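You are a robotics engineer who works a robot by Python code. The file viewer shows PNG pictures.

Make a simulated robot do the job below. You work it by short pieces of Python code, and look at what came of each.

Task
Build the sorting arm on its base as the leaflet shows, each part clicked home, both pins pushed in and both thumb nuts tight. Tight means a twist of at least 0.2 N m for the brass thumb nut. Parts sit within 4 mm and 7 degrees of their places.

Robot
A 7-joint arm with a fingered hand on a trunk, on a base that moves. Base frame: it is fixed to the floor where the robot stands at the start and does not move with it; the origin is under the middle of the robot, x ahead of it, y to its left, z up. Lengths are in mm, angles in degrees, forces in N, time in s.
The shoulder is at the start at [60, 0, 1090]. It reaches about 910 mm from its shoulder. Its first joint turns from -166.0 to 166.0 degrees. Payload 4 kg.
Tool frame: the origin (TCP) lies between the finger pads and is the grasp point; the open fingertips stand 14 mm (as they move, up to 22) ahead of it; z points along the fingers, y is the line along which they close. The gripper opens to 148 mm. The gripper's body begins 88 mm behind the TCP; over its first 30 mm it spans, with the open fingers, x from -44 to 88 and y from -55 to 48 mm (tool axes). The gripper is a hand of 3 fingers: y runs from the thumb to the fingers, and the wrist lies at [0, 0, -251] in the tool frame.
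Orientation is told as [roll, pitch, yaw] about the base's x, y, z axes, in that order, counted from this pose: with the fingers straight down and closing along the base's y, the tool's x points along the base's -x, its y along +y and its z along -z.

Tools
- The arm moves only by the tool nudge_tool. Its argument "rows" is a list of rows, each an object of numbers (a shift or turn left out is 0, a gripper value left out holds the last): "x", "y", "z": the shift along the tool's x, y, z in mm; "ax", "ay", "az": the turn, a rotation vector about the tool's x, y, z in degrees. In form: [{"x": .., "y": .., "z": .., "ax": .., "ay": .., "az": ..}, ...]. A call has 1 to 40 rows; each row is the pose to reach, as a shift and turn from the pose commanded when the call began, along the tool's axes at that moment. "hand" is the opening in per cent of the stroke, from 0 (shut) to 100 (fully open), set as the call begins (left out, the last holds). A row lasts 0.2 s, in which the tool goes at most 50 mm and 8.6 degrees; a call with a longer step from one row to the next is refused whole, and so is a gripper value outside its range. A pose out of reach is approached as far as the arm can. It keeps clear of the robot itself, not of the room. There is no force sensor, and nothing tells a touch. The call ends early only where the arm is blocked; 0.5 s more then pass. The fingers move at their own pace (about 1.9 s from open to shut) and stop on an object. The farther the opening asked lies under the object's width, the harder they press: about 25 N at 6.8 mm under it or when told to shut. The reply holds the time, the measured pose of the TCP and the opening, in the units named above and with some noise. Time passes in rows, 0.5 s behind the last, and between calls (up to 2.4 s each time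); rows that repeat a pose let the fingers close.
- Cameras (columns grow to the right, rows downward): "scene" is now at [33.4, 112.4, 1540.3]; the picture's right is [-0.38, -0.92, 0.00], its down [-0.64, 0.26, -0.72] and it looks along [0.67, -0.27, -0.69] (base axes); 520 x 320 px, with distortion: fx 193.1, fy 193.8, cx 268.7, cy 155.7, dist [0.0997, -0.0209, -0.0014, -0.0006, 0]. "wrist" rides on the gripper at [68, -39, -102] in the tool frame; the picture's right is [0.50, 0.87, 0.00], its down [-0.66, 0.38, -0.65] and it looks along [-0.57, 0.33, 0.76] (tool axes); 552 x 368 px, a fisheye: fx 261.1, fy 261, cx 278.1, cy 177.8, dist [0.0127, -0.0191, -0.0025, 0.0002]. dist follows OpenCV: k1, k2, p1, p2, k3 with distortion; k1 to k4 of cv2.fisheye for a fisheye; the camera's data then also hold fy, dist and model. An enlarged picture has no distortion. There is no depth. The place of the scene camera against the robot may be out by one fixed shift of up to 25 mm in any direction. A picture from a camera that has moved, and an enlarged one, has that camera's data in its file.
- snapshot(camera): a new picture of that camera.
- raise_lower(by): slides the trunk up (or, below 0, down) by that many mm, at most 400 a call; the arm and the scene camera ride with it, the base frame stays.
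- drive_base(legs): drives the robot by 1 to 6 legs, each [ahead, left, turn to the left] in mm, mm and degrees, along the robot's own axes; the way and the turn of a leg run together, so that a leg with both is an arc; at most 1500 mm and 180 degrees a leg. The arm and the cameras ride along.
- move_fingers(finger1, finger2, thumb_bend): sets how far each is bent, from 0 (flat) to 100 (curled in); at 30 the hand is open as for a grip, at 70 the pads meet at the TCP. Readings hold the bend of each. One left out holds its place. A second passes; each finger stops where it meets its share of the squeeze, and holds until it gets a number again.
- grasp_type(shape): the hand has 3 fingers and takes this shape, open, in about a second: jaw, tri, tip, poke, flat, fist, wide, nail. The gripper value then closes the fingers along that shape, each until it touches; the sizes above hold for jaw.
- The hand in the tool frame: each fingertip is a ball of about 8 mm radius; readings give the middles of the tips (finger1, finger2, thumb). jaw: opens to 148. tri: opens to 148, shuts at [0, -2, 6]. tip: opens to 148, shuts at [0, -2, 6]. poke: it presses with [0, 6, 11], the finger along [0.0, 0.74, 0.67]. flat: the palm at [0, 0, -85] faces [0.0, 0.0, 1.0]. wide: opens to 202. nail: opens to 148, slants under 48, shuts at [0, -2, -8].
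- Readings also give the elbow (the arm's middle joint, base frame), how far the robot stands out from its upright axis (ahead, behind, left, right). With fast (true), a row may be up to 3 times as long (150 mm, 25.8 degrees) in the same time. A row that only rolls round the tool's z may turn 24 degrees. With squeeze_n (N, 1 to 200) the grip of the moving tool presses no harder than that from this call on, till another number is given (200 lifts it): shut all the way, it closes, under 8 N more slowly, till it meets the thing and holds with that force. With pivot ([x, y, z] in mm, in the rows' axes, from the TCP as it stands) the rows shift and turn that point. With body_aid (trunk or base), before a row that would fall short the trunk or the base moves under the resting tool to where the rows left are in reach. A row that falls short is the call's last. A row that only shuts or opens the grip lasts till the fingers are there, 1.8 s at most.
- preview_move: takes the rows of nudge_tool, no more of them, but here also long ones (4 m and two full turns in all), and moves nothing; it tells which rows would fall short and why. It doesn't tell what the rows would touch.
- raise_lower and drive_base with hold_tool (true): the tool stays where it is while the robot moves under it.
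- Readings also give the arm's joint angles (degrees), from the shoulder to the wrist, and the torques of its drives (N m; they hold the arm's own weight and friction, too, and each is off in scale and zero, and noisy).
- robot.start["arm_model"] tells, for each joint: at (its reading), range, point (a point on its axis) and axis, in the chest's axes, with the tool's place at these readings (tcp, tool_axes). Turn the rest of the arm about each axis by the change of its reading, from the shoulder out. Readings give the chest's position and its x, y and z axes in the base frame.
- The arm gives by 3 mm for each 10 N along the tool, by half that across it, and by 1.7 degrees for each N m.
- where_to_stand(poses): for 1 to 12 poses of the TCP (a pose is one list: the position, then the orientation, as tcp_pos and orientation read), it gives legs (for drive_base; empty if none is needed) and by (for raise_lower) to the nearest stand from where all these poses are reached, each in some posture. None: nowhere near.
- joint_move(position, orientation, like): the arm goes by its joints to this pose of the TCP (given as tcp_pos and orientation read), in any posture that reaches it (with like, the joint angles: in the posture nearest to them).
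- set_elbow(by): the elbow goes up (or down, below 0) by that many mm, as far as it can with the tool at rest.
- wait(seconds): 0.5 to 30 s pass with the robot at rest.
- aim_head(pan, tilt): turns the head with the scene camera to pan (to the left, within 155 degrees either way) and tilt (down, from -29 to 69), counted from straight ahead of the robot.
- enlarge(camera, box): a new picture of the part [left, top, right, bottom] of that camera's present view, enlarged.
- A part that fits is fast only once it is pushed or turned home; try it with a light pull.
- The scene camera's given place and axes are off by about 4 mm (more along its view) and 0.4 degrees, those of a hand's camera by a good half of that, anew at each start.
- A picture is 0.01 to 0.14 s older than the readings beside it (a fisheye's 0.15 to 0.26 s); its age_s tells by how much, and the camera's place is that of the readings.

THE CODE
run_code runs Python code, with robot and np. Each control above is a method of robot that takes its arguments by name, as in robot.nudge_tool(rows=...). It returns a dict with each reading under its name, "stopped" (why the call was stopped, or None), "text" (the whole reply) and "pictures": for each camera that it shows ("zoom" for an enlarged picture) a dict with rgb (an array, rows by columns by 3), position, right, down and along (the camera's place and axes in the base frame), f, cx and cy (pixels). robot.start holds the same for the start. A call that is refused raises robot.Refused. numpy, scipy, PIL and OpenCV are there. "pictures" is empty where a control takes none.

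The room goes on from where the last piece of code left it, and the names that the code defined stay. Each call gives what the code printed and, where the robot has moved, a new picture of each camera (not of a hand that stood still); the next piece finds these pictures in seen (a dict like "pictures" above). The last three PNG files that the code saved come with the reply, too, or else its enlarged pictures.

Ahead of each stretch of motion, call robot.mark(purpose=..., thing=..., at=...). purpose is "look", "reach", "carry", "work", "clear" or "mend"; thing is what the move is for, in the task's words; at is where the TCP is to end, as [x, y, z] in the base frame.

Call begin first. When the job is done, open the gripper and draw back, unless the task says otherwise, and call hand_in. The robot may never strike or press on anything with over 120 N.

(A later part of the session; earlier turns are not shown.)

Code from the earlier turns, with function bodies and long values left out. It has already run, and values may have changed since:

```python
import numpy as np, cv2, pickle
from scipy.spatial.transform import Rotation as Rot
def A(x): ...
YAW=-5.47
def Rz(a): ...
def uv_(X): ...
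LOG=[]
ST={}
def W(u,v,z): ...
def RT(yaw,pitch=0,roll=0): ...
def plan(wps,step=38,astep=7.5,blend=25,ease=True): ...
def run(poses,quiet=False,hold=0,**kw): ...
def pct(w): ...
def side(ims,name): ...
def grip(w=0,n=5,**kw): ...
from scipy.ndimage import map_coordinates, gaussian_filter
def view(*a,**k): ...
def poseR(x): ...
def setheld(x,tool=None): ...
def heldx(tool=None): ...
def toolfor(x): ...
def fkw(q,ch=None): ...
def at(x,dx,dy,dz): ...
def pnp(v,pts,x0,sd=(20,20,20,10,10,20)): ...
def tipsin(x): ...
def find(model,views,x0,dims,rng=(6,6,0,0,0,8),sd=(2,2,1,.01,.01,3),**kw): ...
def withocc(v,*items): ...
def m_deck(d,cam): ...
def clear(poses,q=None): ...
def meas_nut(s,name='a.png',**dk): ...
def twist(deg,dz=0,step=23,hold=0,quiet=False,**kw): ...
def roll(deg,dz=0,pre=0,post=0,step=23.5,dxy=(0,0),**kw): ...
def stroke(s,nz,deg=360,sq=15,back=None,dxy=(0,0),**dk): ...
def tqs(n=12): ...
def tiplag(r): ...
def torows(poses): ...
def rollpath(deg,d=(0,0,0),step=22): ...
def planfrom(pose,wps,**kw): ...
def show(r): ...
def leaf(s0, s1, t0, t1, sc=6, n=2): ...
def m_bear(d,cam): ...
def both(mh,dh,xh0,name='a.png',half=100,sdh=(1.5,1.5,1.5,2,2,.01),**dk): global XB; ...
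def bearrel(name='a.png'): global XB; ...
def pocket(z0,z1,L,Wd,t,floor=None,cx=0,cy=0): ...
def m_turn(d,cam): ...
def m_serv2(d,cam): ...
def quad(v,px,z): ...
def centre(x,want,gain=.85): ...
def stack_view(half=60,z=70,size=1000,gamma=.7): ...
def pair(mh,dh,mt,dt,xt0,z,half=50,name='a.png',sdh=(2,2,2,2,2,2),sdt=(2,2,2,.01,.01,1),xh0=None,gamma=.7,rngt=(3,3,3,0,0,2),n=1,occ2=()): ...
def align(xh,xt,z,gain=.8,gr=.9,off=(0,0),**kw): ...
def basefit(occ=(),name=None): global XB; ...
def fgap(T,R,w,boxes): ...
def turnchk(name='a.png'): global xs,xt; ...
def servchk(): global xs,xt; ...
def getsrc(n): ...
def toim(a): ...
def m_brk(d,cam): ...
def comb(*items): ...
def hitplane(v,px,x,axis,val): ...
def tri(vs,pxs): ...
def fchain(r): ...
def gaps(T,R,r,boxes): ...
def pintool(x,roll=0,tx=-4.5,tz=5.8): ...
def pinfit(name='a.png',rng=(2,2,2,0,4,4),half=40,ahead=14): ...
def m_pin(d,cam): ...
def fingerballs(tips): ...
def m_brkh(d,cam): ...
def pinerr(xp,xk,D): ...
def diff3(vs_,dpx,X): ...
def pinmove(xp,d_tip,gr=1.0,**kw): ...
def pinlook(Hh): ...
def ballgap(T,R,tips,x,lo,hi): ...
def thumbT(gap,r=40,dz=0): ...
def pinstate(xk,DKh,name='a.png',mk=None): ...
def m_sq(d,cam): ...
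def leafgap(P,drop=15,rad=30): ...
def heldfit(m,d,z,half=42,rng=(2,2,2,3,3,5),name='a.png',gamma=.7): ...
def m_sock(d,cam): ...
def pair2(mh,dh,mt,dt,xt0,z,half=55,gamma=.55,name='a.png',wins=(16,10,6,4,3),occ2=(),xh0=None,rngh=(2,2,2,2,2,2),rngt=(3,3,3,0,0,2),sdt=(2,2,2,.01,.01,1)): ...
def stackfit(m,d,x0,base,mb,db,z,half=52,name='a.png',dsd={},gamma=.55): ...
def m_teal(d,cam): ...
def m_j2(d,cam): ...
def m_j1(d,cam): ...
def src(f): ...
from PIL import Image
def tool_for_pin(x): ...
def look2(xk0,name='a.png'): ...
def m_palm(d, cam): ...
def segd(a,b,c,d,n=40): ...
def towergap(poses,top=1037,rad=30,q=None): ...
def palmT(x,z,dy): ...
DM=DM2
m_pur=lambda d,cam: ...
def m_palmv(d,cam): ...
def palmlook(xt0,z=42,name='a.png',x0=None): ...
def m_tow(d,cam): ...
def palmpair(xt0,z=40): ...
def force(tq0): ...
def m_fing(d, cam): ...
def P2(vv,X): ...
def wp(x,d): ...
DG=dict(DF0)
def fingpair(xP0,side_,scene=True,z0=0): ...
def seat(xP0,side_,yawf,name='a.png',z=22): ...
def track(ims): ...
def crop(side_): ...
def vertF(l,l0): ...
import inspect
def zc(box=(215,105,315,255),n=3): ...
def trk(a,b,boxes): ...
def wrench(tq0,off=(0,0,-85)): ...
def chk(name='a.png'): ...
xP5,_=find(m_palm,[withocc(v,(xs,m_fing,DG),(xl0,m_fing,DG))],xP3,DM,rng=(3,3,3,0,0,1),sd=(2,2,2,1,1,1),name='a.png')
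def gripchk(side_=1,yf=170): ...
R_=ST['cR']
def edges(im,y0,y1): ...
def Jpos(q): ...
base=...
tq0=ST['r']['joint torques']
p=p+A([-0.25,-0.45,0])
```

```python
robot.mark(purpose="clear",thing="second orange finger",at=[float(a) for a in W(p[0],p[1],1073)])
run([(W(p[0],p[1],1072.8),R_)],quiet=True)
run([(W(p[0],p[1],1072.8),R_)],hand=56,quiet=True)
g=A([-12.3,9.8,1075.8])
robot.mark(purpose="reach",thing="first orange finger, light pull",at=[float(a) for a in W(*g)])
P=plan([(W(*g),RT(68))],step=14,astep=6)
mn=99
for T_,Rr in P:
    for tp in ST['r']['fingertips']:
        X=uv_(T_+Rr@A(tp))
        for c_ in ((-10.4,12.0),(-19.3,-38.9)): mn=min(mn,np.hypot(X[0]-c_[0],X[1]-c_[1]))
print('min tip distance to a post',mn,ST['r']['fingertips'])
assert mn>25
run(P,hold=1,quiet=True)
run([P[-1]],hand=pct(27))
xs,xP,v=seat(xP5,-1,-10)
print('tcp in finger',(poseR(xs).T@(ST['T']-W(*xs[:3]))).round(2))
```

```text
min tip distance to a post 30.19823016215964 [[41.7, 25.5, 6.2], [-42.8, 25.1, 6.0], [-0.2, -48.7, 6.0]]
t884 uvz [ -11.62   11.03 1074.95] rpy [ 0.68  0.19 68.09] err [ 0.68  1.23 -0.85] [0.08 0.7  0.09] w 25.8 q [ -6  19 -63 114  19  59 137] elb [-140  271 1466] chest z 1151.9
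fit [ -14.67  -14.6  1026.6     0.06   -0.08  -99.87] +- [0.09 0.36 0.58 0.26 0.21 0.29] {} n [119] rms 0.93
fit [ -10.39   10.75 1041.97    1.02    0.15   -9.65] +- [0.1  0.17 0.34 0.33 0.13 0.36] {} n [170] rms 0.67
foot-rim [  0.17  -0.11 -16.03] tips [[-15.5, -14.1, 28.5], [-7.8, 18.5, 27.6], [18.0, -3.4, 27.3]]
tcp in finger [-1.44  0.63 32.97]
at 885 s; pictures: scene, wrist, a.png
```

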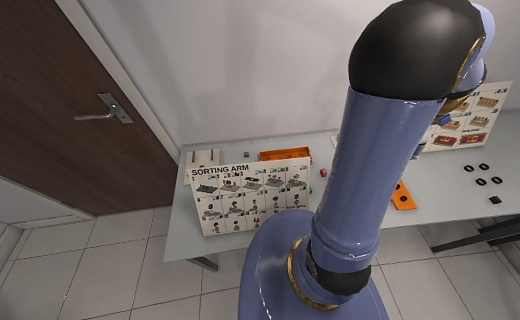

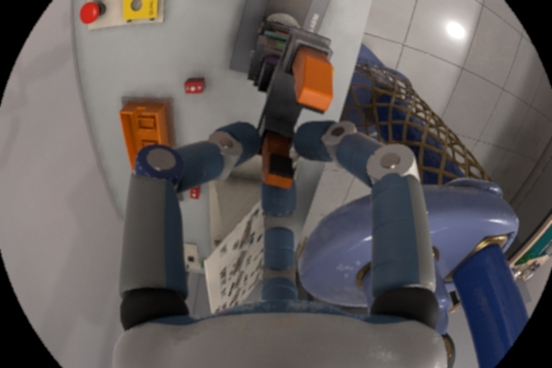

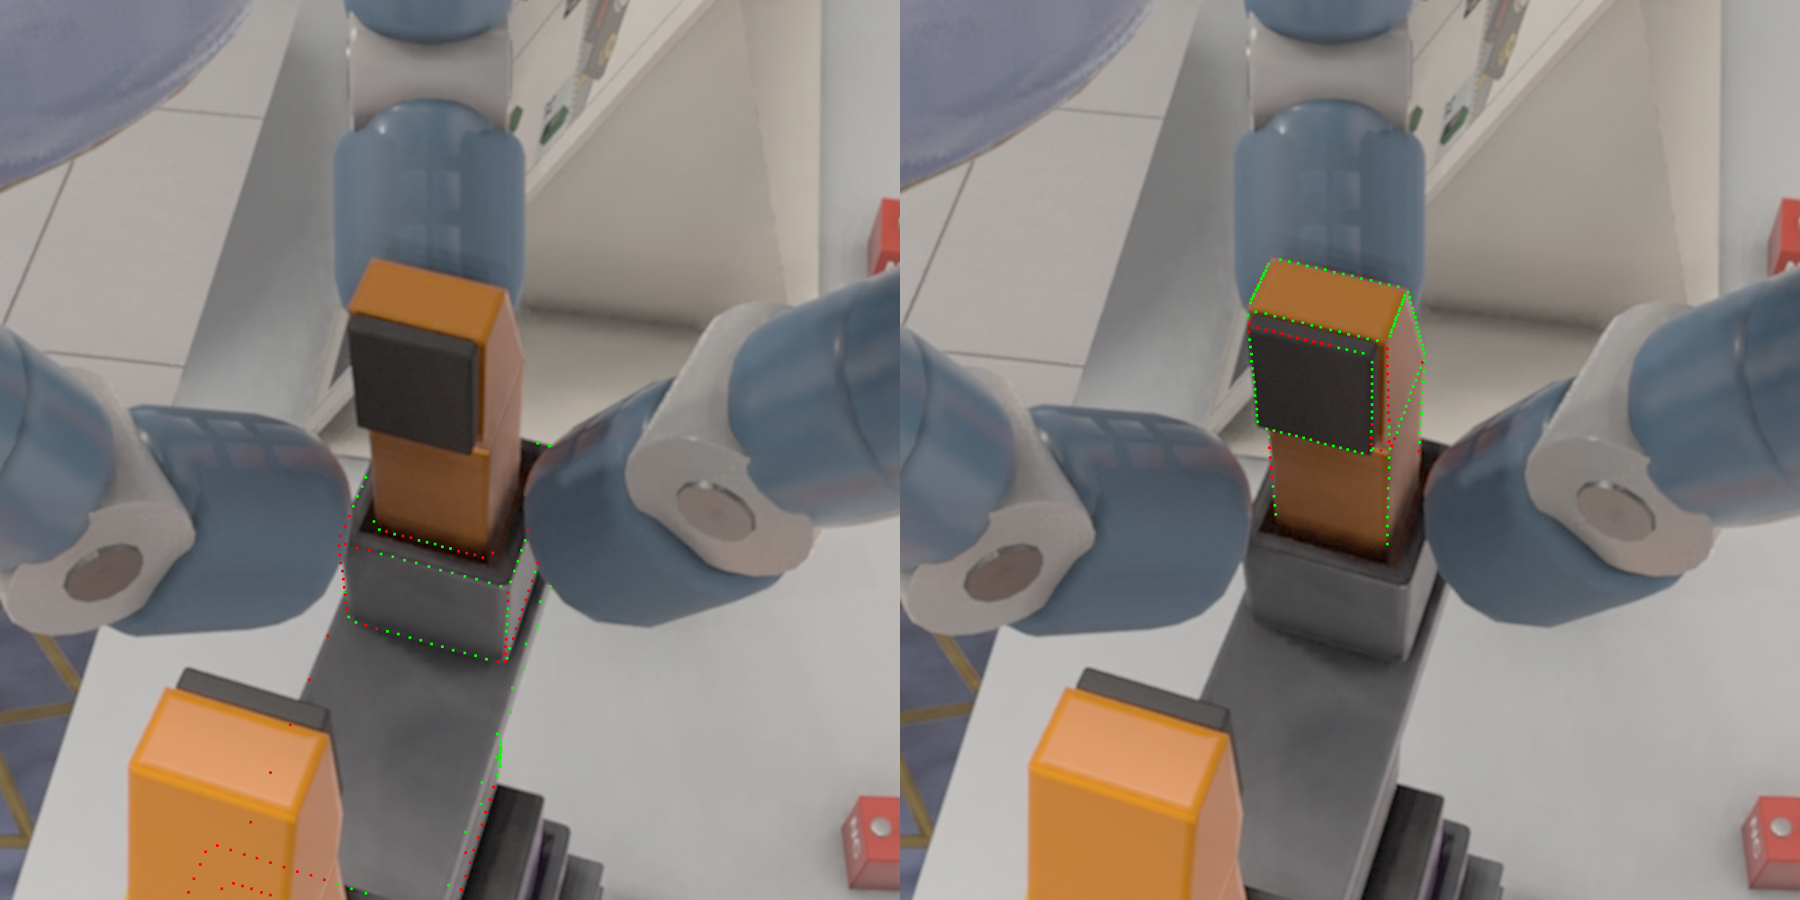

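```python
p=uv_(ST['cT'])+A([-0.1,-0.7,0]); R_=ST['cR']
BOXL=(228,50,338,210)
zo=zc(BOXL)
run([(W(*p),R_)],quiet=True)
grip(3.5,4,squeeze_n=14)
tq0=ST['r']['joint torques']; zg=zc(BOXL)
robot.mark(purpose="work",thing="first orange finger, light pull",at=[float(a) for a in W(p[0],p[1],p[2]+2.5)])
zs=[]
for dz in (1.3,2.6):
    run([(W(p[0],p[1],p[2]+dz),R_)],quiet=True); force(tq0); zs.append(zc(BOXL))
side([Image.fromarray((255*(a/255)**.55).astype(np.uint8)) for a in (zo,zg,zs[1])],'a.png')
```

```text
t887 uvz [ -12.15   11.19 1075.52] rpy [ 0.62  0.09 68.01] err [ 0.25  2.09 -0.28] [0.15 0.61 0.01] w 11.3 q [ -6  19 -62 114  19  59 137] elb [-140  267 1466] chest z 1151.9
   tips [[10.0, 4.1, 5.3], [-12.2, 6.6, 4.5], [-0.1, -10.9, 5.4]] [69.0, 67.0, 67.0]
force by hand (u,v,z) [-0.1  0.6 -0.3]
force by hand (u,v,z) [-0.4  0.3 -0.2]
at 889 s; pictures: scene, wrist, a.png
```

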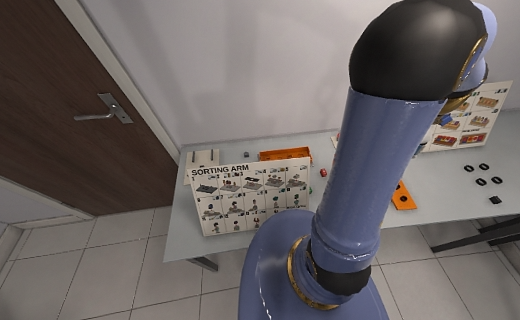

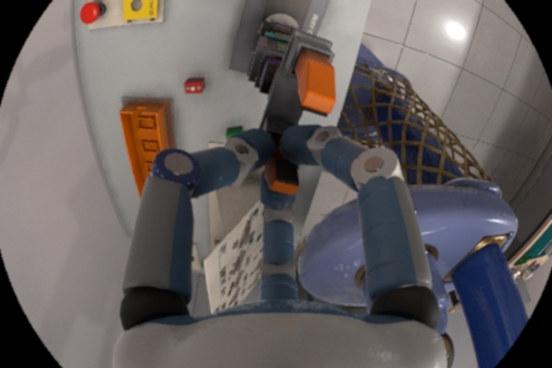

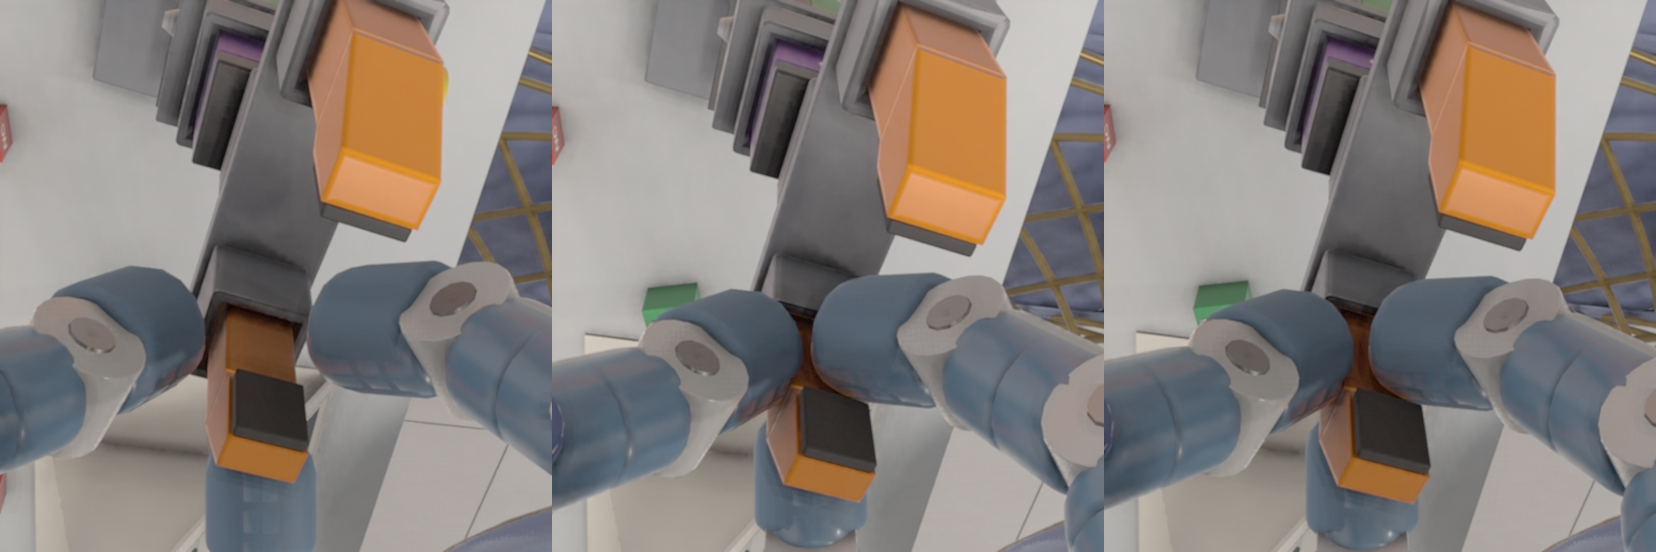

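```python
robot.mark(purpose="mend",thing="first orange finger, lift clear and press home",at=[float(a) for a in W(p[0],p[1],1070)])
x0=np.r_[xs[:2]+A([-1.5,1.5]),xs[2]+1.5,0,0,xs[5]]; setheld(x0)
run([(W(p[0],p[1],p[2]+d),R_) for d in (7,14,21,27)],hold=1)
x0=heldx()
v=view(W(*at(x0,0,0,14)[:3]),46,size=1000,gamma=.55,n=2)
xh,_=find(m_fing,[v],x0,DG,rng=(3,3,2,5,5,6),sd=(1.5,1.5,.6,3,3,3),name='a.png'); setheld(xh)
xh,xP,v,vs=fingpair(xP5,-1,scene=False)
```

```text
held [-0.49 -0.9  33.79]
t891 uvz [ -11.75   11.52 1101.47] rpy [ 0.63  0.22 67.98] err [ 0.65  2.42 -1.33] [ 0.03  0.66 -0.02] w 7.9 q [ -9  16 -64 111  16  63 140] elb [-157  274 1471] chest z 1151.9
numpy/_core/fromnumeric.py:3860: RuntimeWarning: Mean of empty slice.
  return _methods._mean(a, axis=axis, dtype=dtype,
numpy/_core/_methods.py:144: RuntimeWarning: invalid value encountered in scalar divide
  ret = ret.dtype.type(ret / rcount)
fit [  -9.65   14.55 1068.12   -4.18    4.2    -5.45] +- [1.5 1.5 0.6 3.  3.  3. ] {} n [0] rms nan
held [-3.73 -1.17 33.32]
fit [  -9.65   14.55 1068.12   -4.18    4.2    -5.45] +- [0.6 0.6 0.6 2.  2.  3. ] {} n [0] rms nan
fit [ -14.23  -14.07 1027.29    0.1    -0.21 -100.39] +- [0.1  0.5  1.01 0.28 0.22 0.37] {} n [98] rms 0.74
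foot-socket [-3.17 -0.53  9.4 ] rot [-4.2  4.2 -5.5] -100.4 J [-0.58, -8.13, -1.93, -5.35, -0.08, -0.11, 0.01] [[0.9, -14.8, 31.1], [-15.4, 0.8, 30.2], [1.0, -6.4, 31.2]]
held [-3.73 -1.17 33.32]
at 891 s; pictures: scene, wrist, a.png
```

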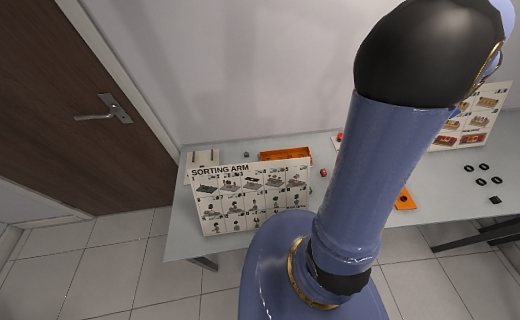

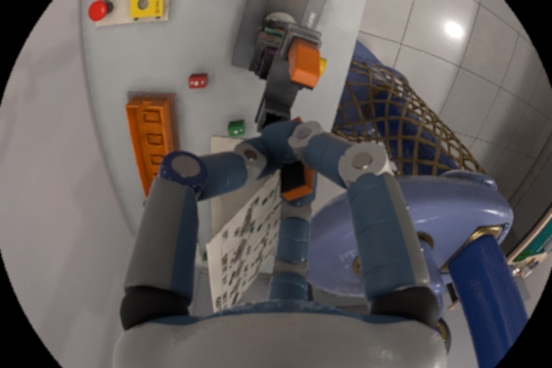

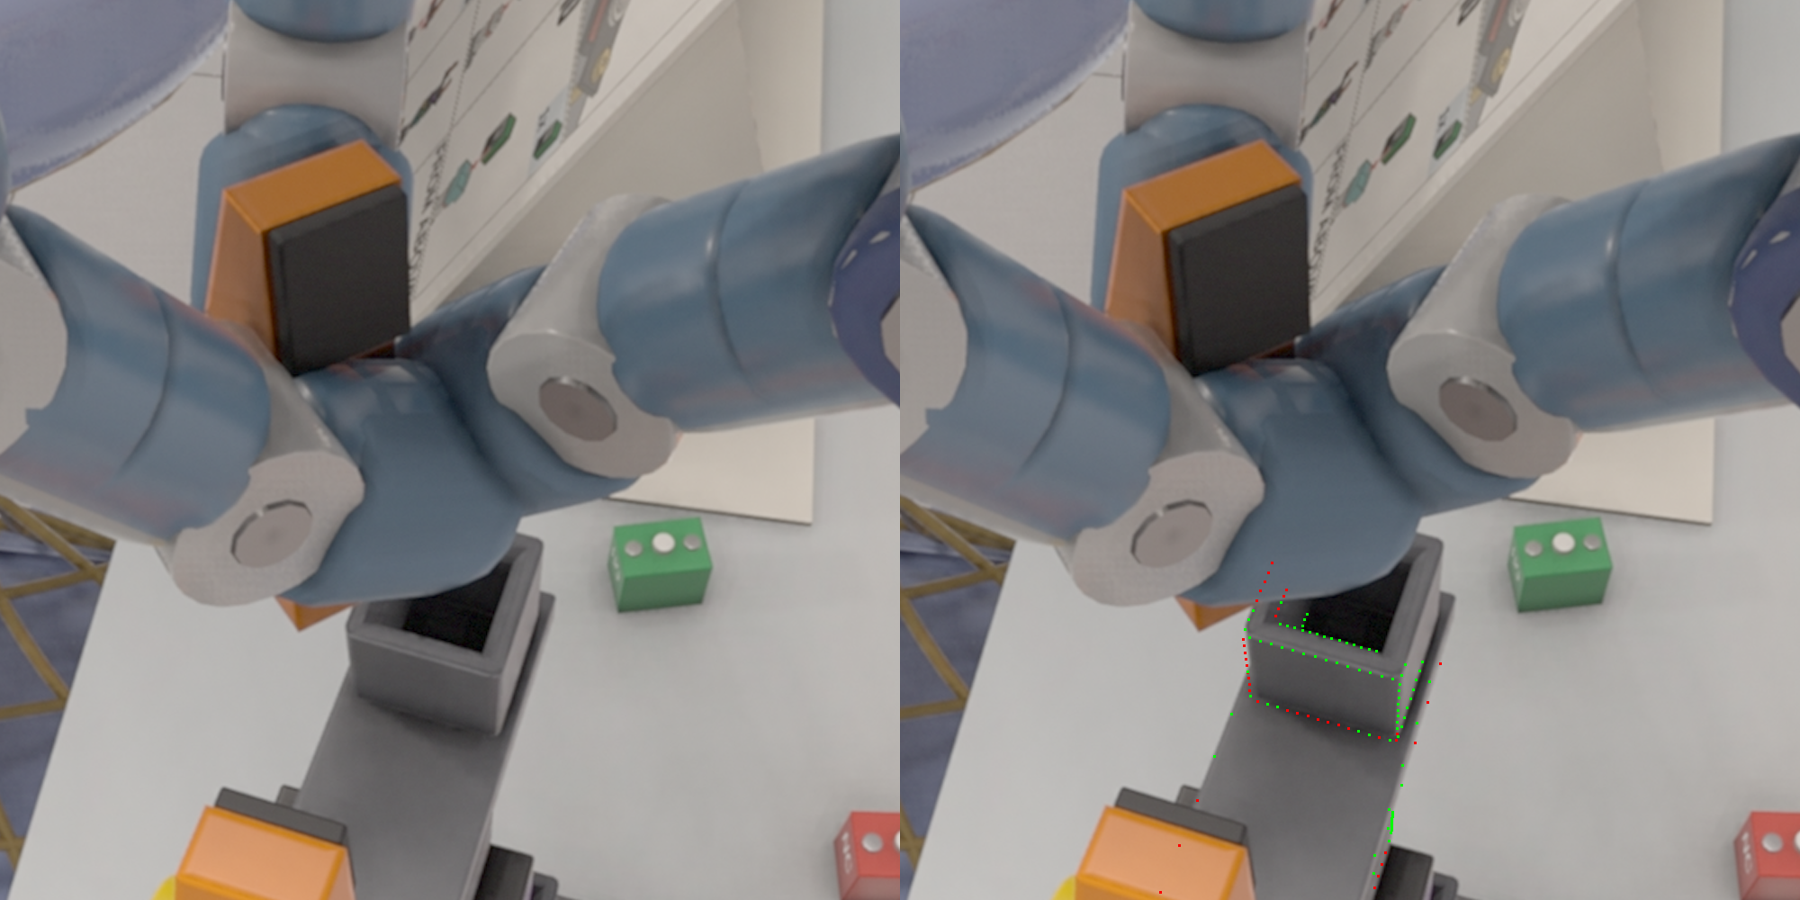

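```python
print(ST['r']['fingertips'],ST['r']['bend'],ST['r']['grip_width'])
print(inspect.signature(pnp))
k=1000/900
px=A([(262,232),(402,181),(224,190),(362,140),(301,629),(292,375),(410,337)])*k
X3=A([(-5.95,-7.85,53.1),(5.95,-7.85,53.1),(-5.95,-1.85,53.1),(5.95,-1.85,53.1),(-5.95,-5.93,0),(-5.25,-9.5,39.2),(5.25,-9.5,39.2)])
def resid(x): return np.concatenate([P2(v,wp(x,d))-q for d,q in zip(X3,px)])
from scipy.optimize import least_squares as LS
s=LS(resid,A([-18,14,1068,0,0,30.])); print(s.x.round(1),np.abs(s.fun).max()); xw=s.x
print('tips in finger',tipsin(xw).round(1).tolist())
vv=view(W(*at(xw,0,0,28)[:3]),40,size=1200,gamma=.5,n=4,name='a.png')
```

```text
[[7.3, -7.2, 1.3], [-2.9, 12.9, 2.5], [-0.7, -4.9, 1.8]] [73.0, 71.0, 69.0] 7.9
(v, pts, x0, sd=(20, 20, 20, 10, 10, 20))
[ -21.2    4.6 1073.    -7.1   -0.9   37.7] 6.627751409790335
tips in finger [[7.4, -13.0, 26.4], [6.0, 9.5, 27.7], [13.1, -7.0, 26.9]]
at 891 s; pictures: a.png
```

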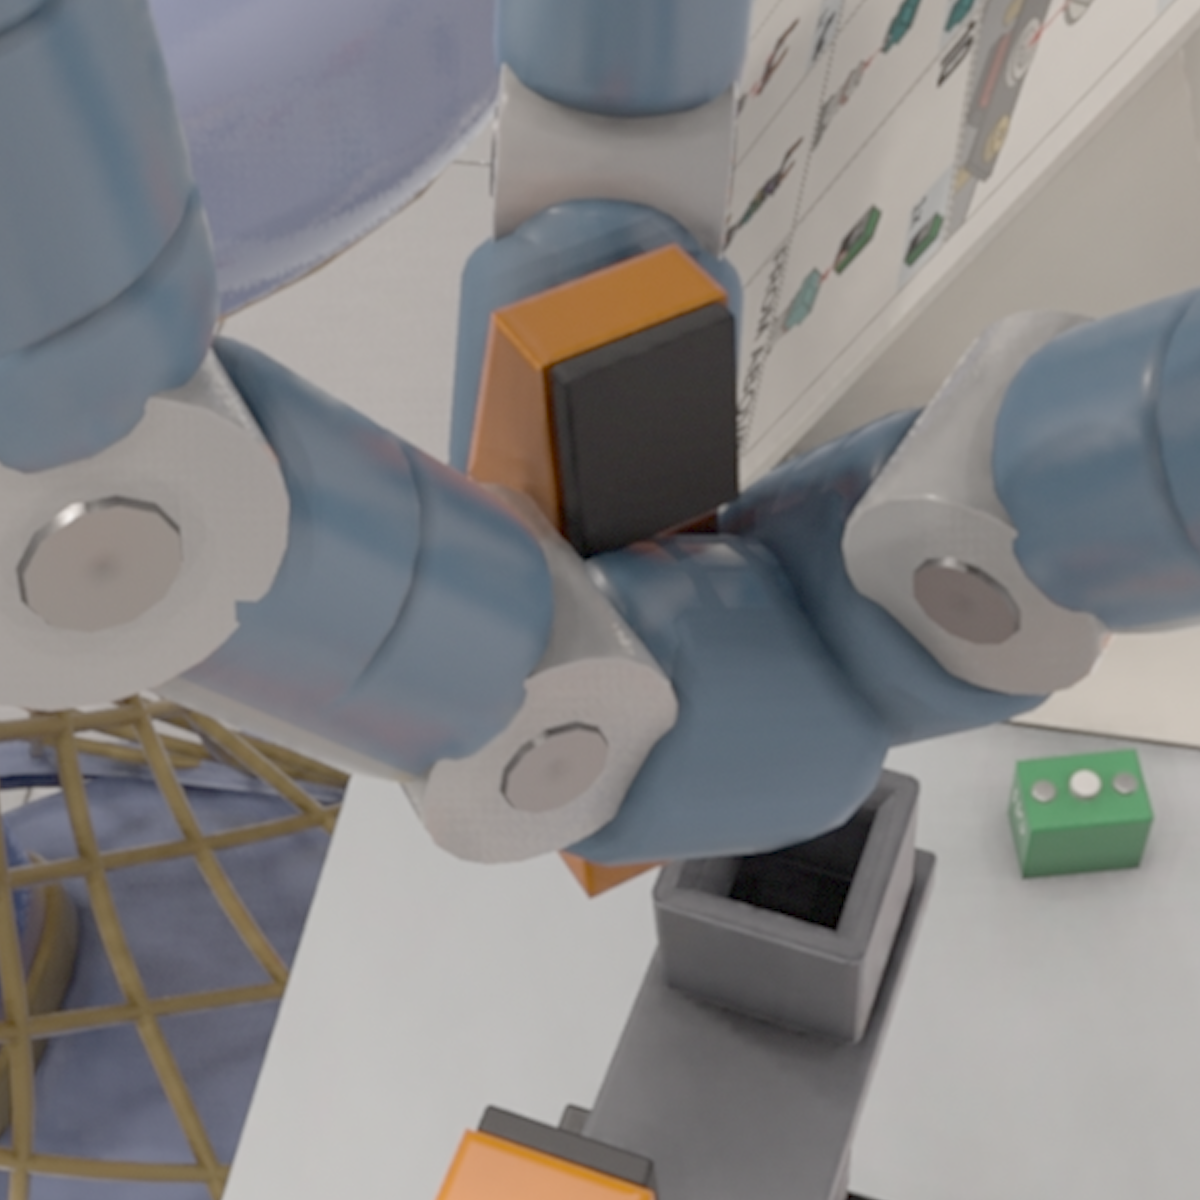

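```python
r_=robot.snapshot(camera='wrist'); print(r_['text'][:200])
def subedge(img,a,b,n=14,w=7):
    a=A(a,float) if False else np.array(a,float); b=np.array(b,float); d=(b-a)/np.linalg.norm(b-a); nn=np.array([-d[1],d[0]]); out=[]
    G=[gaussian_filter(img[...,c].astype(float),1.2) for c in range(3)]
    for t in np.linspace(0.12,0.88,n):
        c=a+(b-a)*t; s=np.arange(-w,w+.01,.25); P_=c[None]+s[:,None]*nn[None]
        g=sum(np.gradient(map_coordinates(x,[P_[:,1],P_[:,0]],order=1))**2 for x in G)
        out.append(P_[g.argmax()])
    return np.array(out)
E=[((496,316),(677,246),(-5.95,-1.85,53.1),(5.95,-1.85,53.1)),
   ((677,246),(727,297),(5.95,-1.85,53.1),(5.95,-7.85,53.1)),
   ((496,316),(541,371),(-5.95,-1.85,53.1),(-5.95,-7.85,53.1)),
   ((560,363),(715,301),(-5.95,-7.85,53.1),(5.95,-7.85,53.1)),
   ((496,316),(468,472),(-5.95,-1.85,53.1),(-5.95,5.93,35)),
   ((733,330),(738,490),(5.25,-9.5,53.2),(5.25,-9.5,39.2)),
   ((660,532),(730,502),(-5.25,-9.5,39.2),(5.25,-9.5,39.2)),
   ((562,858),(592,896),(-5.95,5.93,0),(-5.95,-5.93,0)),
   ((592,896),(660,866),(-5.95,-5.93,0),(5.95,-5.93,0))]
EP=[subedge(vv['rgb'],a,b) for a,b,_,_ in E]
def resid(x):
    o=[]
    for (a,b,X,Y),Q in zip(E,EP):
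        p0=P2(vv,wp(x,X)); p1=P2(vv,wp(x,Y)); d=(p1-p0)/np.linalg.norm(p1-p0)
        o.append((Q-p0)@np.array([-d[1],d[0]]))
    return np.concatenate(o)
s=LS(resid,xw,loss='soft_l1'); xw2=s.x; print(xw2.round(2),[round(float(np.median(r)),1) for r in np.split(s.fun,len(E))])
print('sd',np.sqrt(np.diag(np.linalg.inv(s.jac.T@s.jac))*14).round(2))
print('tips in finger',tipsin(xw2).round(1).tolist(),'axis',poseR(xw2)[:,2].round(3))
from PIL import ImageDraw
im=Image.fromarray(vv['rgb']).copy(); dr=ImageDraw.Draw(im)
for (a,b,X,Y),Q in zip(E,EP):
    dr.line([tuple(P2(vv,wp(xw2,X))),tuple(P2(vv,wp(xw2,Y)))],fill=(0,255,0))
    for q in Q: dr.ellipse([q[0]-1.5,q[1]-1.5,q[0]+1.5,q[1]+1.5],fill=(255,0,0))
im.save('a.png')
```

```text
taken
[ -21.18    3.17 1075.6    -5.94   -0.4    38.54] [0.2, 0.8, 0.6, -4.4, -0.3, -0.6, 5.4, 0.2, -0.4]
sd [0.15 0.22 0.43 0.26 0.13 0.89]
tips in finger [[8.3, -11.3, 24.2], [7.3, 11.3, 25.0], [14.1, -5.3, 24.5]] axis [0.   0.1  0.99]
at 891 s; pictures: a.png
```

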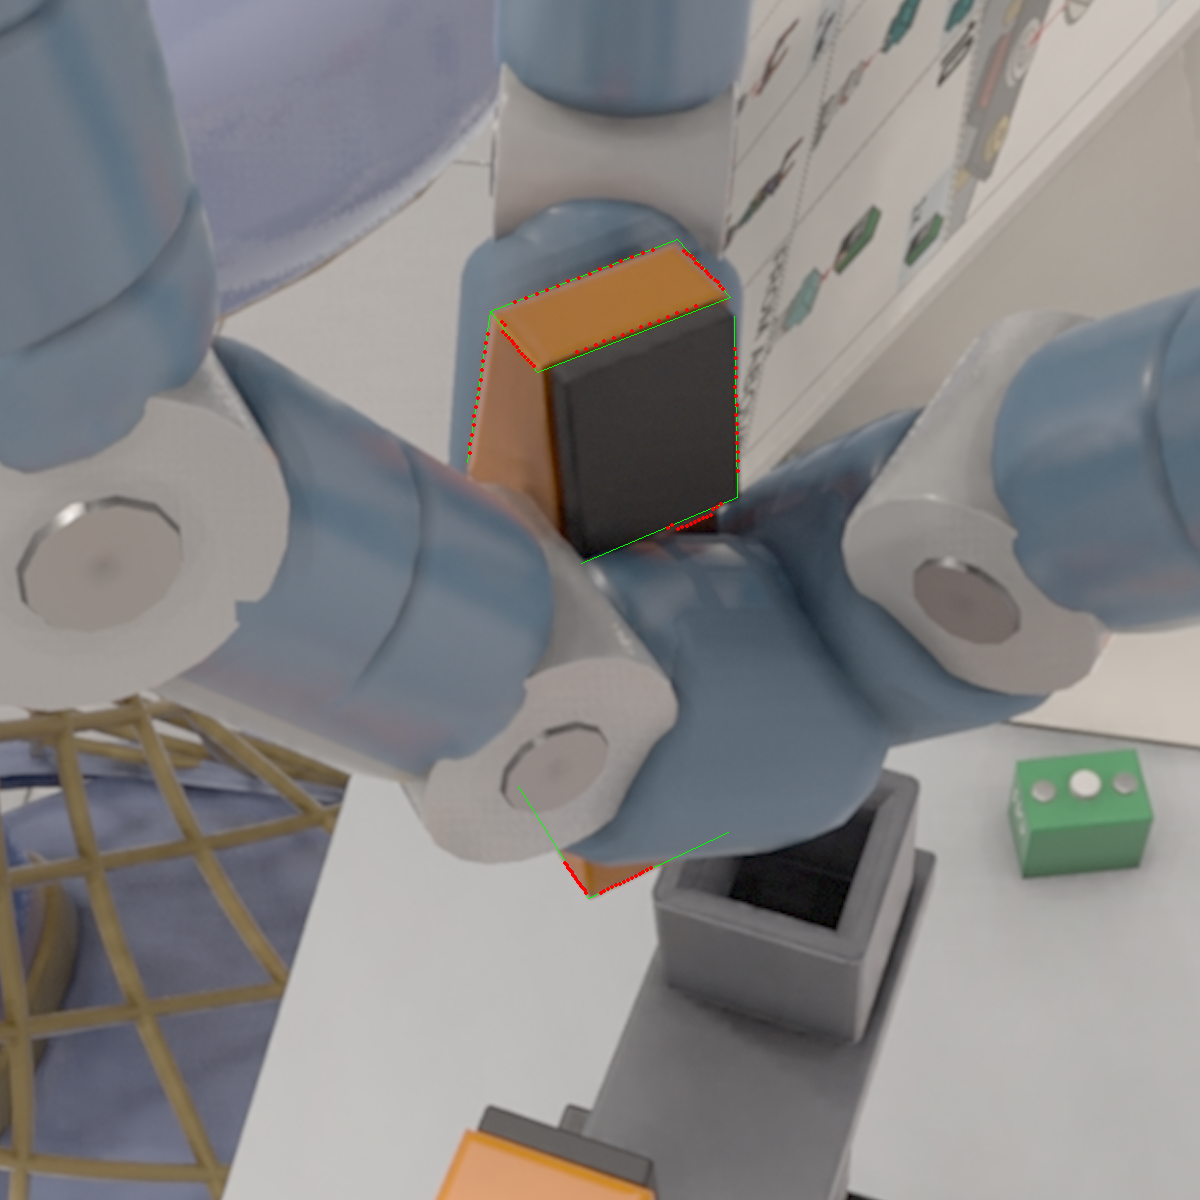

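```python
setheld(xw2)
xPl=A([-14.6,-13.9,1026.2,0,0,-100.2])
xt=np.r_[at(xPl,-25.9,0,31.37+6)[:3],0,0,-10.2]
from scipy.spatial.transform import Slerp
Ta,Ra=ST['cT'].copy(),ST['cR'].copy()
Tm,Rm=ST['T'].copy(),ST['R'].copy()
Tt,Rt=toolfor(xt)
Rg=Rt@Rm.T@Ra; Tg=Tt+(Ta-Tm)
print(uv_(Tg),np.degrees(Rot.from_matrix(Rg@Ra.T).as_rotvec()).round(1))
fo=Rm.T@(W(*xw2[:3])-Tm)
sl=Slerp([0,1],Rot.from_matrix([Ra,Rg])); P=[]
Fa=Ta+Ra@fo; Fg=Tg+Rg@fo
for i in range(1,13):
    s_=0.5-0.5*np.cos(np.pi*i/12); Ri=sl(s_).as_matrix(); P.append((Fa+(Fg-Fa)*s_-Ri@fo,Ri))
clear(P)
robot.mark(purpose="mend",thing="first orange finger, back into its socket",at=[float(a) for a in Tg])
run(P,hold=1)
print(ST['r']['fingertips'],ST['r']['bend'])
x0=heldx(); print(x0.round(2))
vv=view(W(*at(x0,0,0,24)[:3]),44,size=1200,gamma=.5,n=4)
im=Image.fromarray(vv['rgb']).copy(); dr=ImageDraw.Draw(im)
for (a,b,X,Y) in E: dr.line([tuple(P2(vv,wp(x0,X))),tuple(P2(vv,wp(x0,Y)))],fill=(0,255,0))
im.save('a.png')
```

```text
held [11.18  5.33 25.98]
[  -0.09    5.67 1091.43] [  5.5  -2.7 -48.7]
gaps {'fore': 358, 'upper': 296, 'hand': 245, 'fing': 198, 'cam': 356} q end [-10.  26. -75. 111.  34.  68. 172.]
t894 uvz [   1.31    7.82 1090.21] rpy [ 2.82 -4.89 19.35] err [ 1.4   2.15 -1.23] [0.06 0.52 0.21] w 7.0 q [-11  31 -79 110  38  71 168] elb [ -83  287 1439] chest z 1152.1
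[[7.3, -7.2, 1.3], [-3.2, 11.9, 4.0], [-0.2, -4.9, 3.6]] [73.0, 70.0, 69.0]
[  -9.32   11.08 1063.66   -0.46    0.1   -10.04]
at 894 s; pictures: scene, wrist, a.png
```

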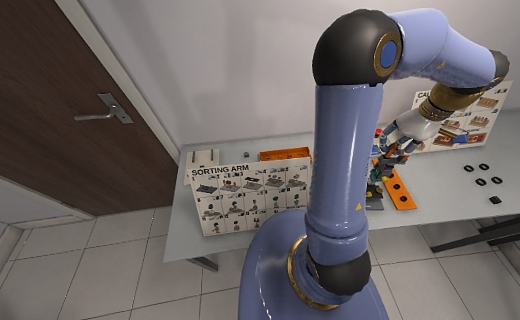

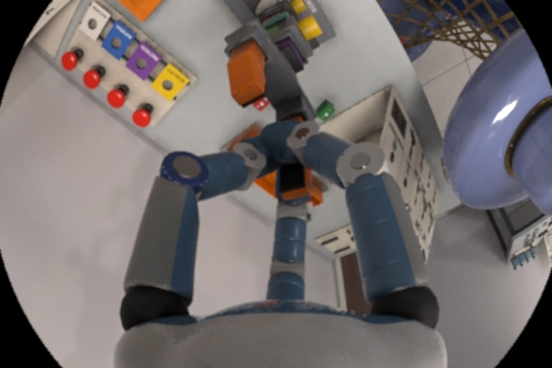

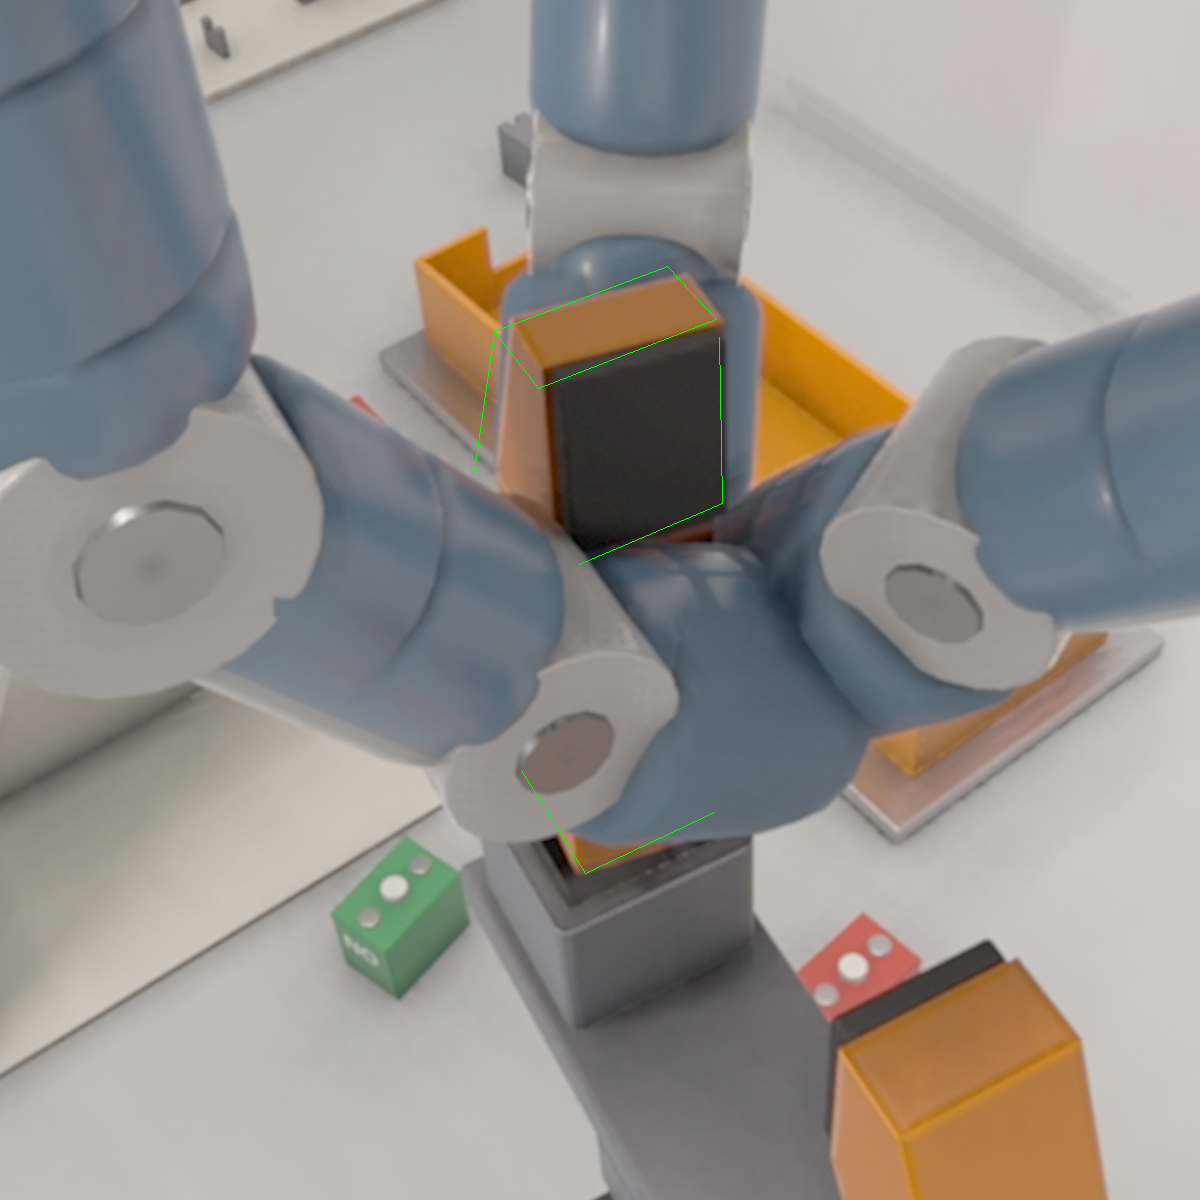

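```python
def manfit(vv,E,x0,name='a.png',w=6):
    EP=[subedge(vv['rgb'],a,b,w=w) for a,b,_,_ in E]
    def resid(x):
        o=[]
        for (a,b,X,Y),Q in zip(E,EP):
            p0=P2(vv,wp(x,X)); p1=P2(vv,wp(x,Y)); d=(p1-p0)/np.linalg.norm(p1-p0)
            o.append((Q-p0)@np.array([-d[1],d[0]]))
        return np.concatenate(o)
    s=LS(resid,x0,loss='soft_l1'); x=s.x; print(x.round(2),[round(float(np.median(r)),1) for r in np.split(s.fun,len(E))])
    print('tips in finger',tipsin(x).round(1).tolist())
    im=Image.fromarray(vv['rgb']).copy(); dr=ImageDraw.Draw(im)
    for (a,b,X,Y),Q in zip(E,EP):
        dr.line([tuple(P2(vv,wp(x,X))),tuple(P2(vv,wp(x,Y)))],fill=(0,255,0))
        for q in Q: dr.ellipse([q[0]-1.5,q[1]-1.5,q[0]+1.5,q[1]+1.5],fill=(255,0,0))
    im.save(name); return x
PX=[((514,319),(688,275)),((688,275),(724,321)),((514,320),(548,371)),((560,366),(715,324)),((513,320),(497,490)),((722,340),(722,510)),((650,539),(716,521)),((563,838),(580,873)),((580,873),(675,848))]
E2=[(a,b,e[2],e[3]) for (a,b),e in zip(PX,E)]
xw3=manfit(vv,E2,x0)
xr0=np.r_[at(xPl,25.9,0,15.2)[:3],0,0,170]
xP,_=find(m_palm,[withocc(vv,(xw3,m_fing,DG),(xr0,m_fing,DG))],xPl,DM,rng=(3,3,2,0,0,1),sd=(2,2,.7,.3,.3,.5),name='b.png')
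print('foot-socket',(poseR(xP).T@(W(*xw3[:3])-wp(xP,(-25.9,0,31.37)))).round(2))
vs=view(wp(xP,(-25.9,0,38)),40,cam='scene',size=1000,gamma=.55,n=3,name='c.png')
```

```text
[  -9.24   11.01 1062.06   -1.87    2.8   -17.5 ] [0.0, 0.6, -0.4, -2.6, 0.7, -0.2, 5.7, 0.1, -0.4]
tips in finger [[8.6, -11.0, 25.7], [5.6, 10.7, 25.8], [13.4, -4.5, 24.7]]
fit [ -13.25  -12.06 1026.9     0.08    0.03  -99.52] +- [0.19 0.29 0.52 0.22 0.18 0.21] {} n [104] rms 0.64
foot-socket [2.43 0.11 3.76]
at 894 s; pictures: a.png, b.png, c.png
```

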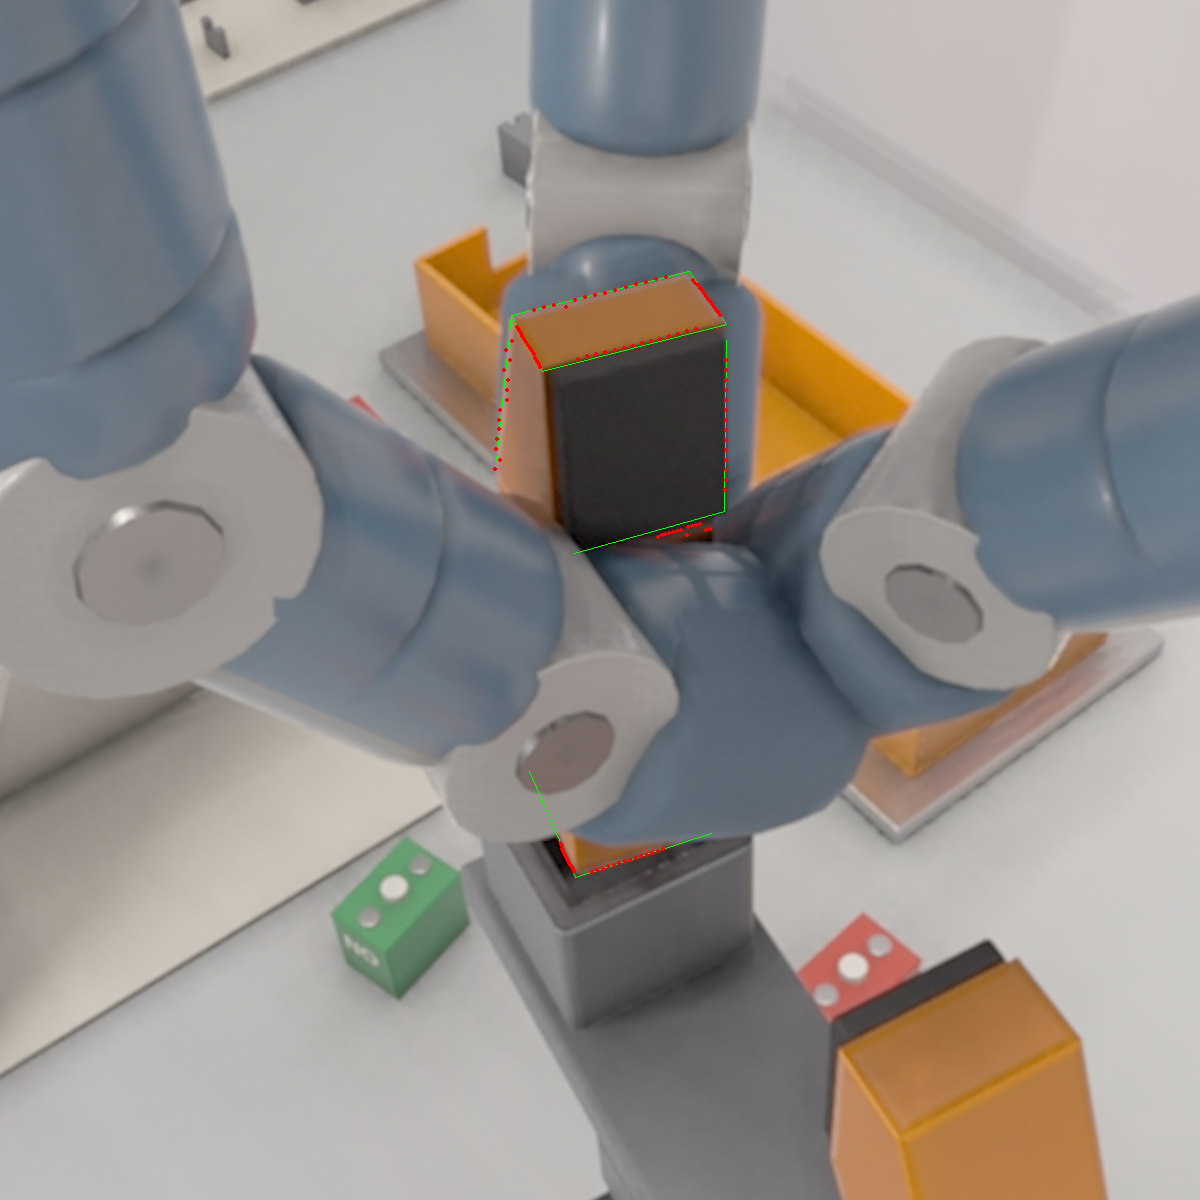

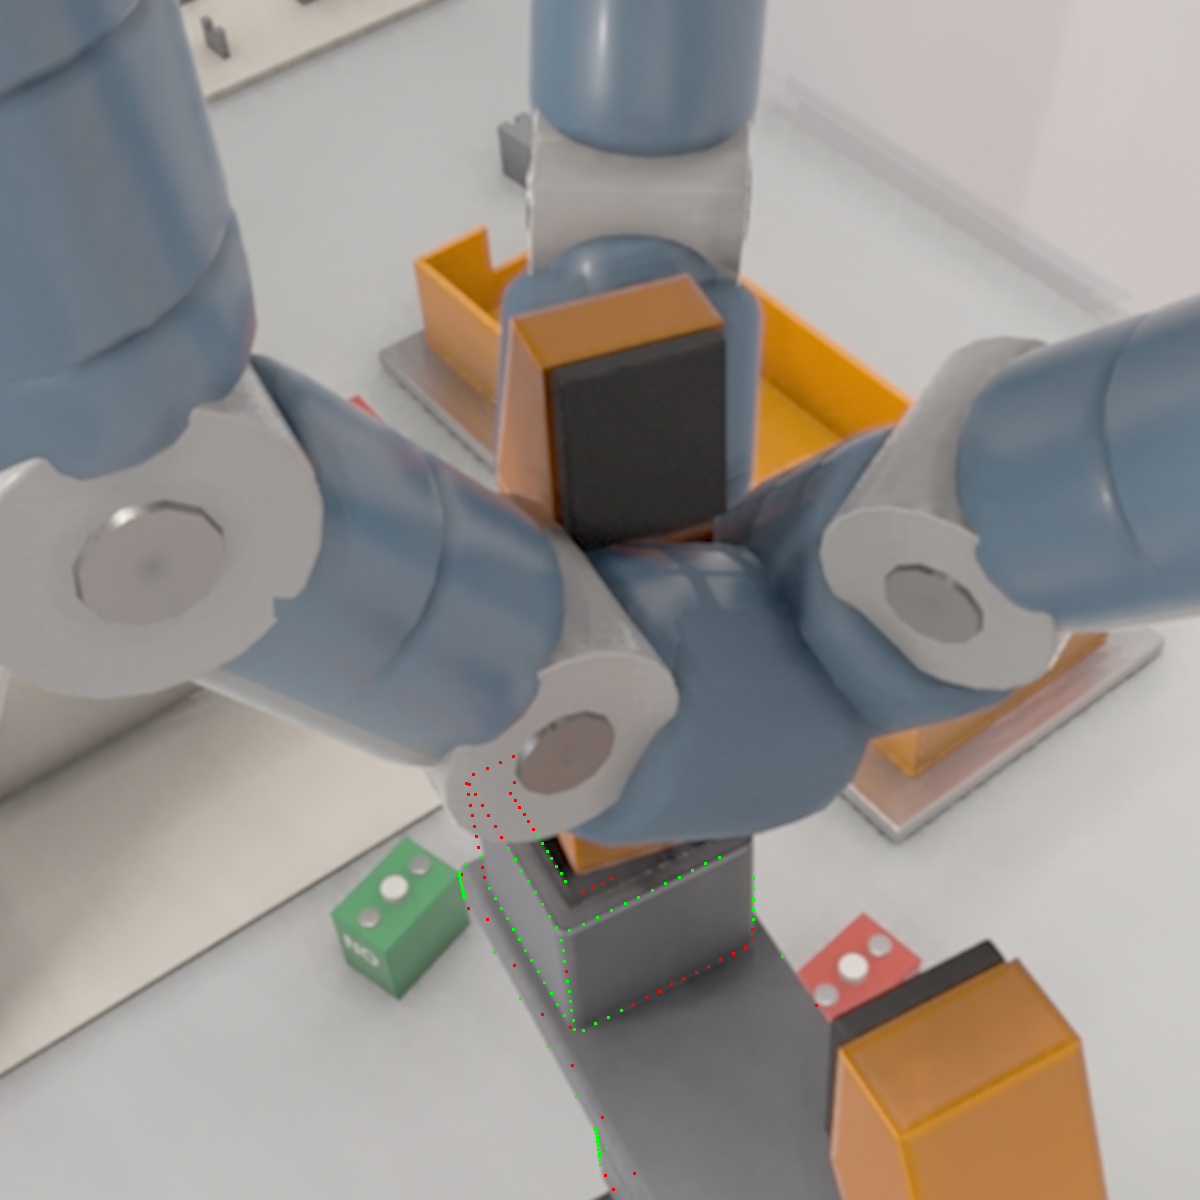

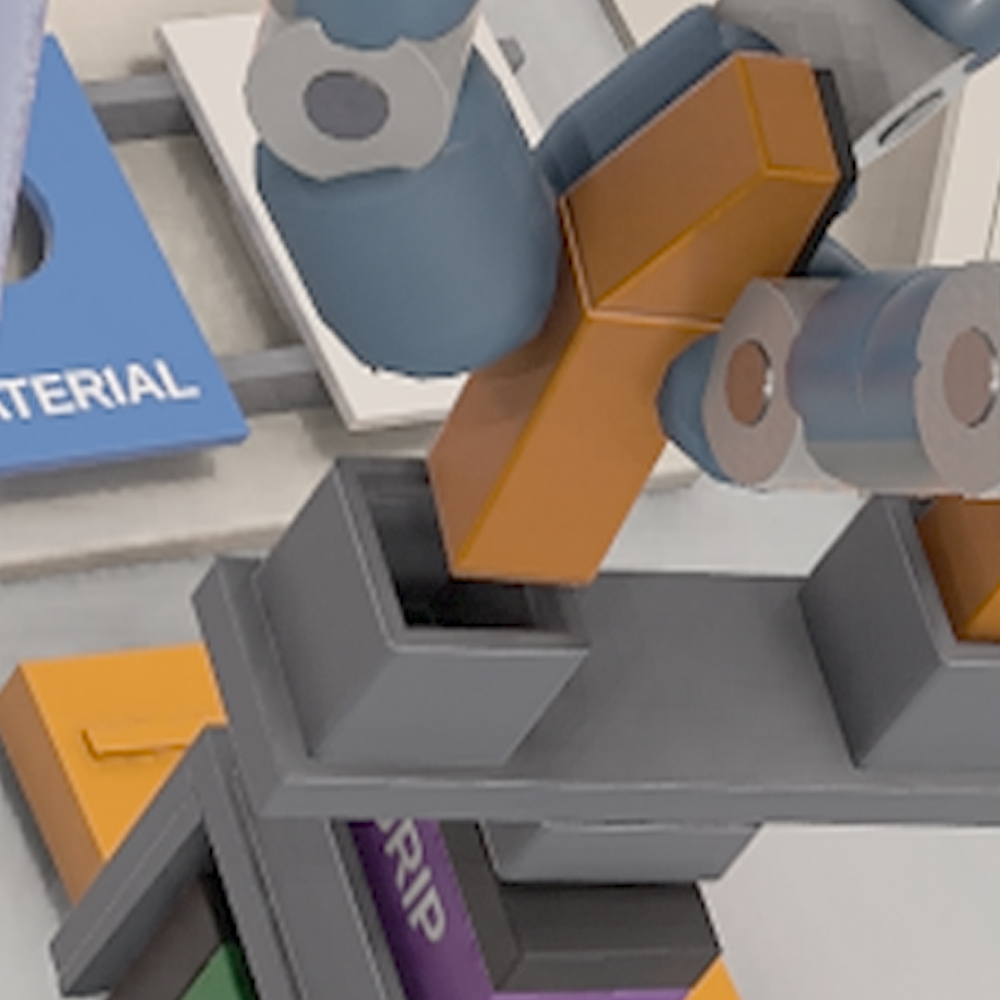

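```python
Ss=[((338,460),(-25.9-9.16,9.16,31.37)),((393,647),(-25.9-9.16,-9.16,31.37)),((589,650),(-25.9+9.16,-9.16,31.37)),((307,757),(-25.9-9.16,-9.16,14.7)),((502,762),(-25.9+9.16,-9.16,14.7))]
Fs=[((428,459),(5.95,5.93,0)),((451,575),(-5.95,5.93,0)),((594,585),(-5.95,-5.93,0)),((590,314),(-5.95,5.93,35)),((770,170),(-5.95,-1.85,53.1)),((839,179),(-5.95,-7.85,53.1)),((738,56),(5.95,-1.85,53.1)),((808,62),(5.95,-7.85,53.1))]
def joint(vv,E2,vs,Ss,Fs,x0,xP0):
    EP=[subedge(vv['rgb'],a,b,w=6) for a,b,_,_ in E2]
    ray_=W(*at(xP0,-25.9,0,25)[:3])-vv['position']; ray_/=np.linalg.norm(ray_); ray_=Rz(-YAW)@ray_
    def resid(z):
        x=z[:6]; sh=z[6:8]; xp=xP0.copy(); xp[:3]+=z[8]*ray_; o=[]
        for (a,b,X,Y),Q in zip(E2,EP):
            p0=P2(vv,wp(x,X)); p1=P2(vv,wp(x,Y)); d=(p1-p0)/np.linalg.norm(p1-p0)
            o.append(((Q-p0)@np.array([-d[1],d[0]]))[::3]/2)
        for q,X in Ss: o.append((P2(vs,wp(xp,X))+sh-q)/1.5)
        for q,X in Fs: o.append((P2(vs,wp(x,X))+sh-q)/1.5)
        o.append([z[8]/1.0])
        return np.concatenate(o)
    s=LS(resid,np.r_[x0,0,0,0],loss='soft_l1'); z=s.x; xp=xP0.copy(); xp[:3]+=z[8]*ray_
    print(z.round(2),'scene resid',(s.fun[-1-2*(len(Ss)+len(Fs)):-1]*1.5).round(0))
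    print('foot-socket',(poseR(xp).T@(W(*z[:3])-wp(xp,(-25.9,0,31.37)))).round(2))
    return z[:6],xp
xw4,xP4_=joint(vv,E2,vs,Ss,Fs,xw3,xP)
Image.fromarray(vs['rgb']).save('a.png')
```

```text
[  -8.84   11.23 1060.55   -3.23    3.45  -17.21   -8.62    8.48   -0.43] scene resid [ -7.  -1.  -0.  -1.   1.  -1.   0.   6.   1.   2. -19.  12. -17.  12. -24.  14.   1.  -3.  -0.   0.   2.  -1.   2.  -4.   3.  -2.]
foot-socket [1.94 0.56 1.89]
at 894 s; pictures: a.png
```

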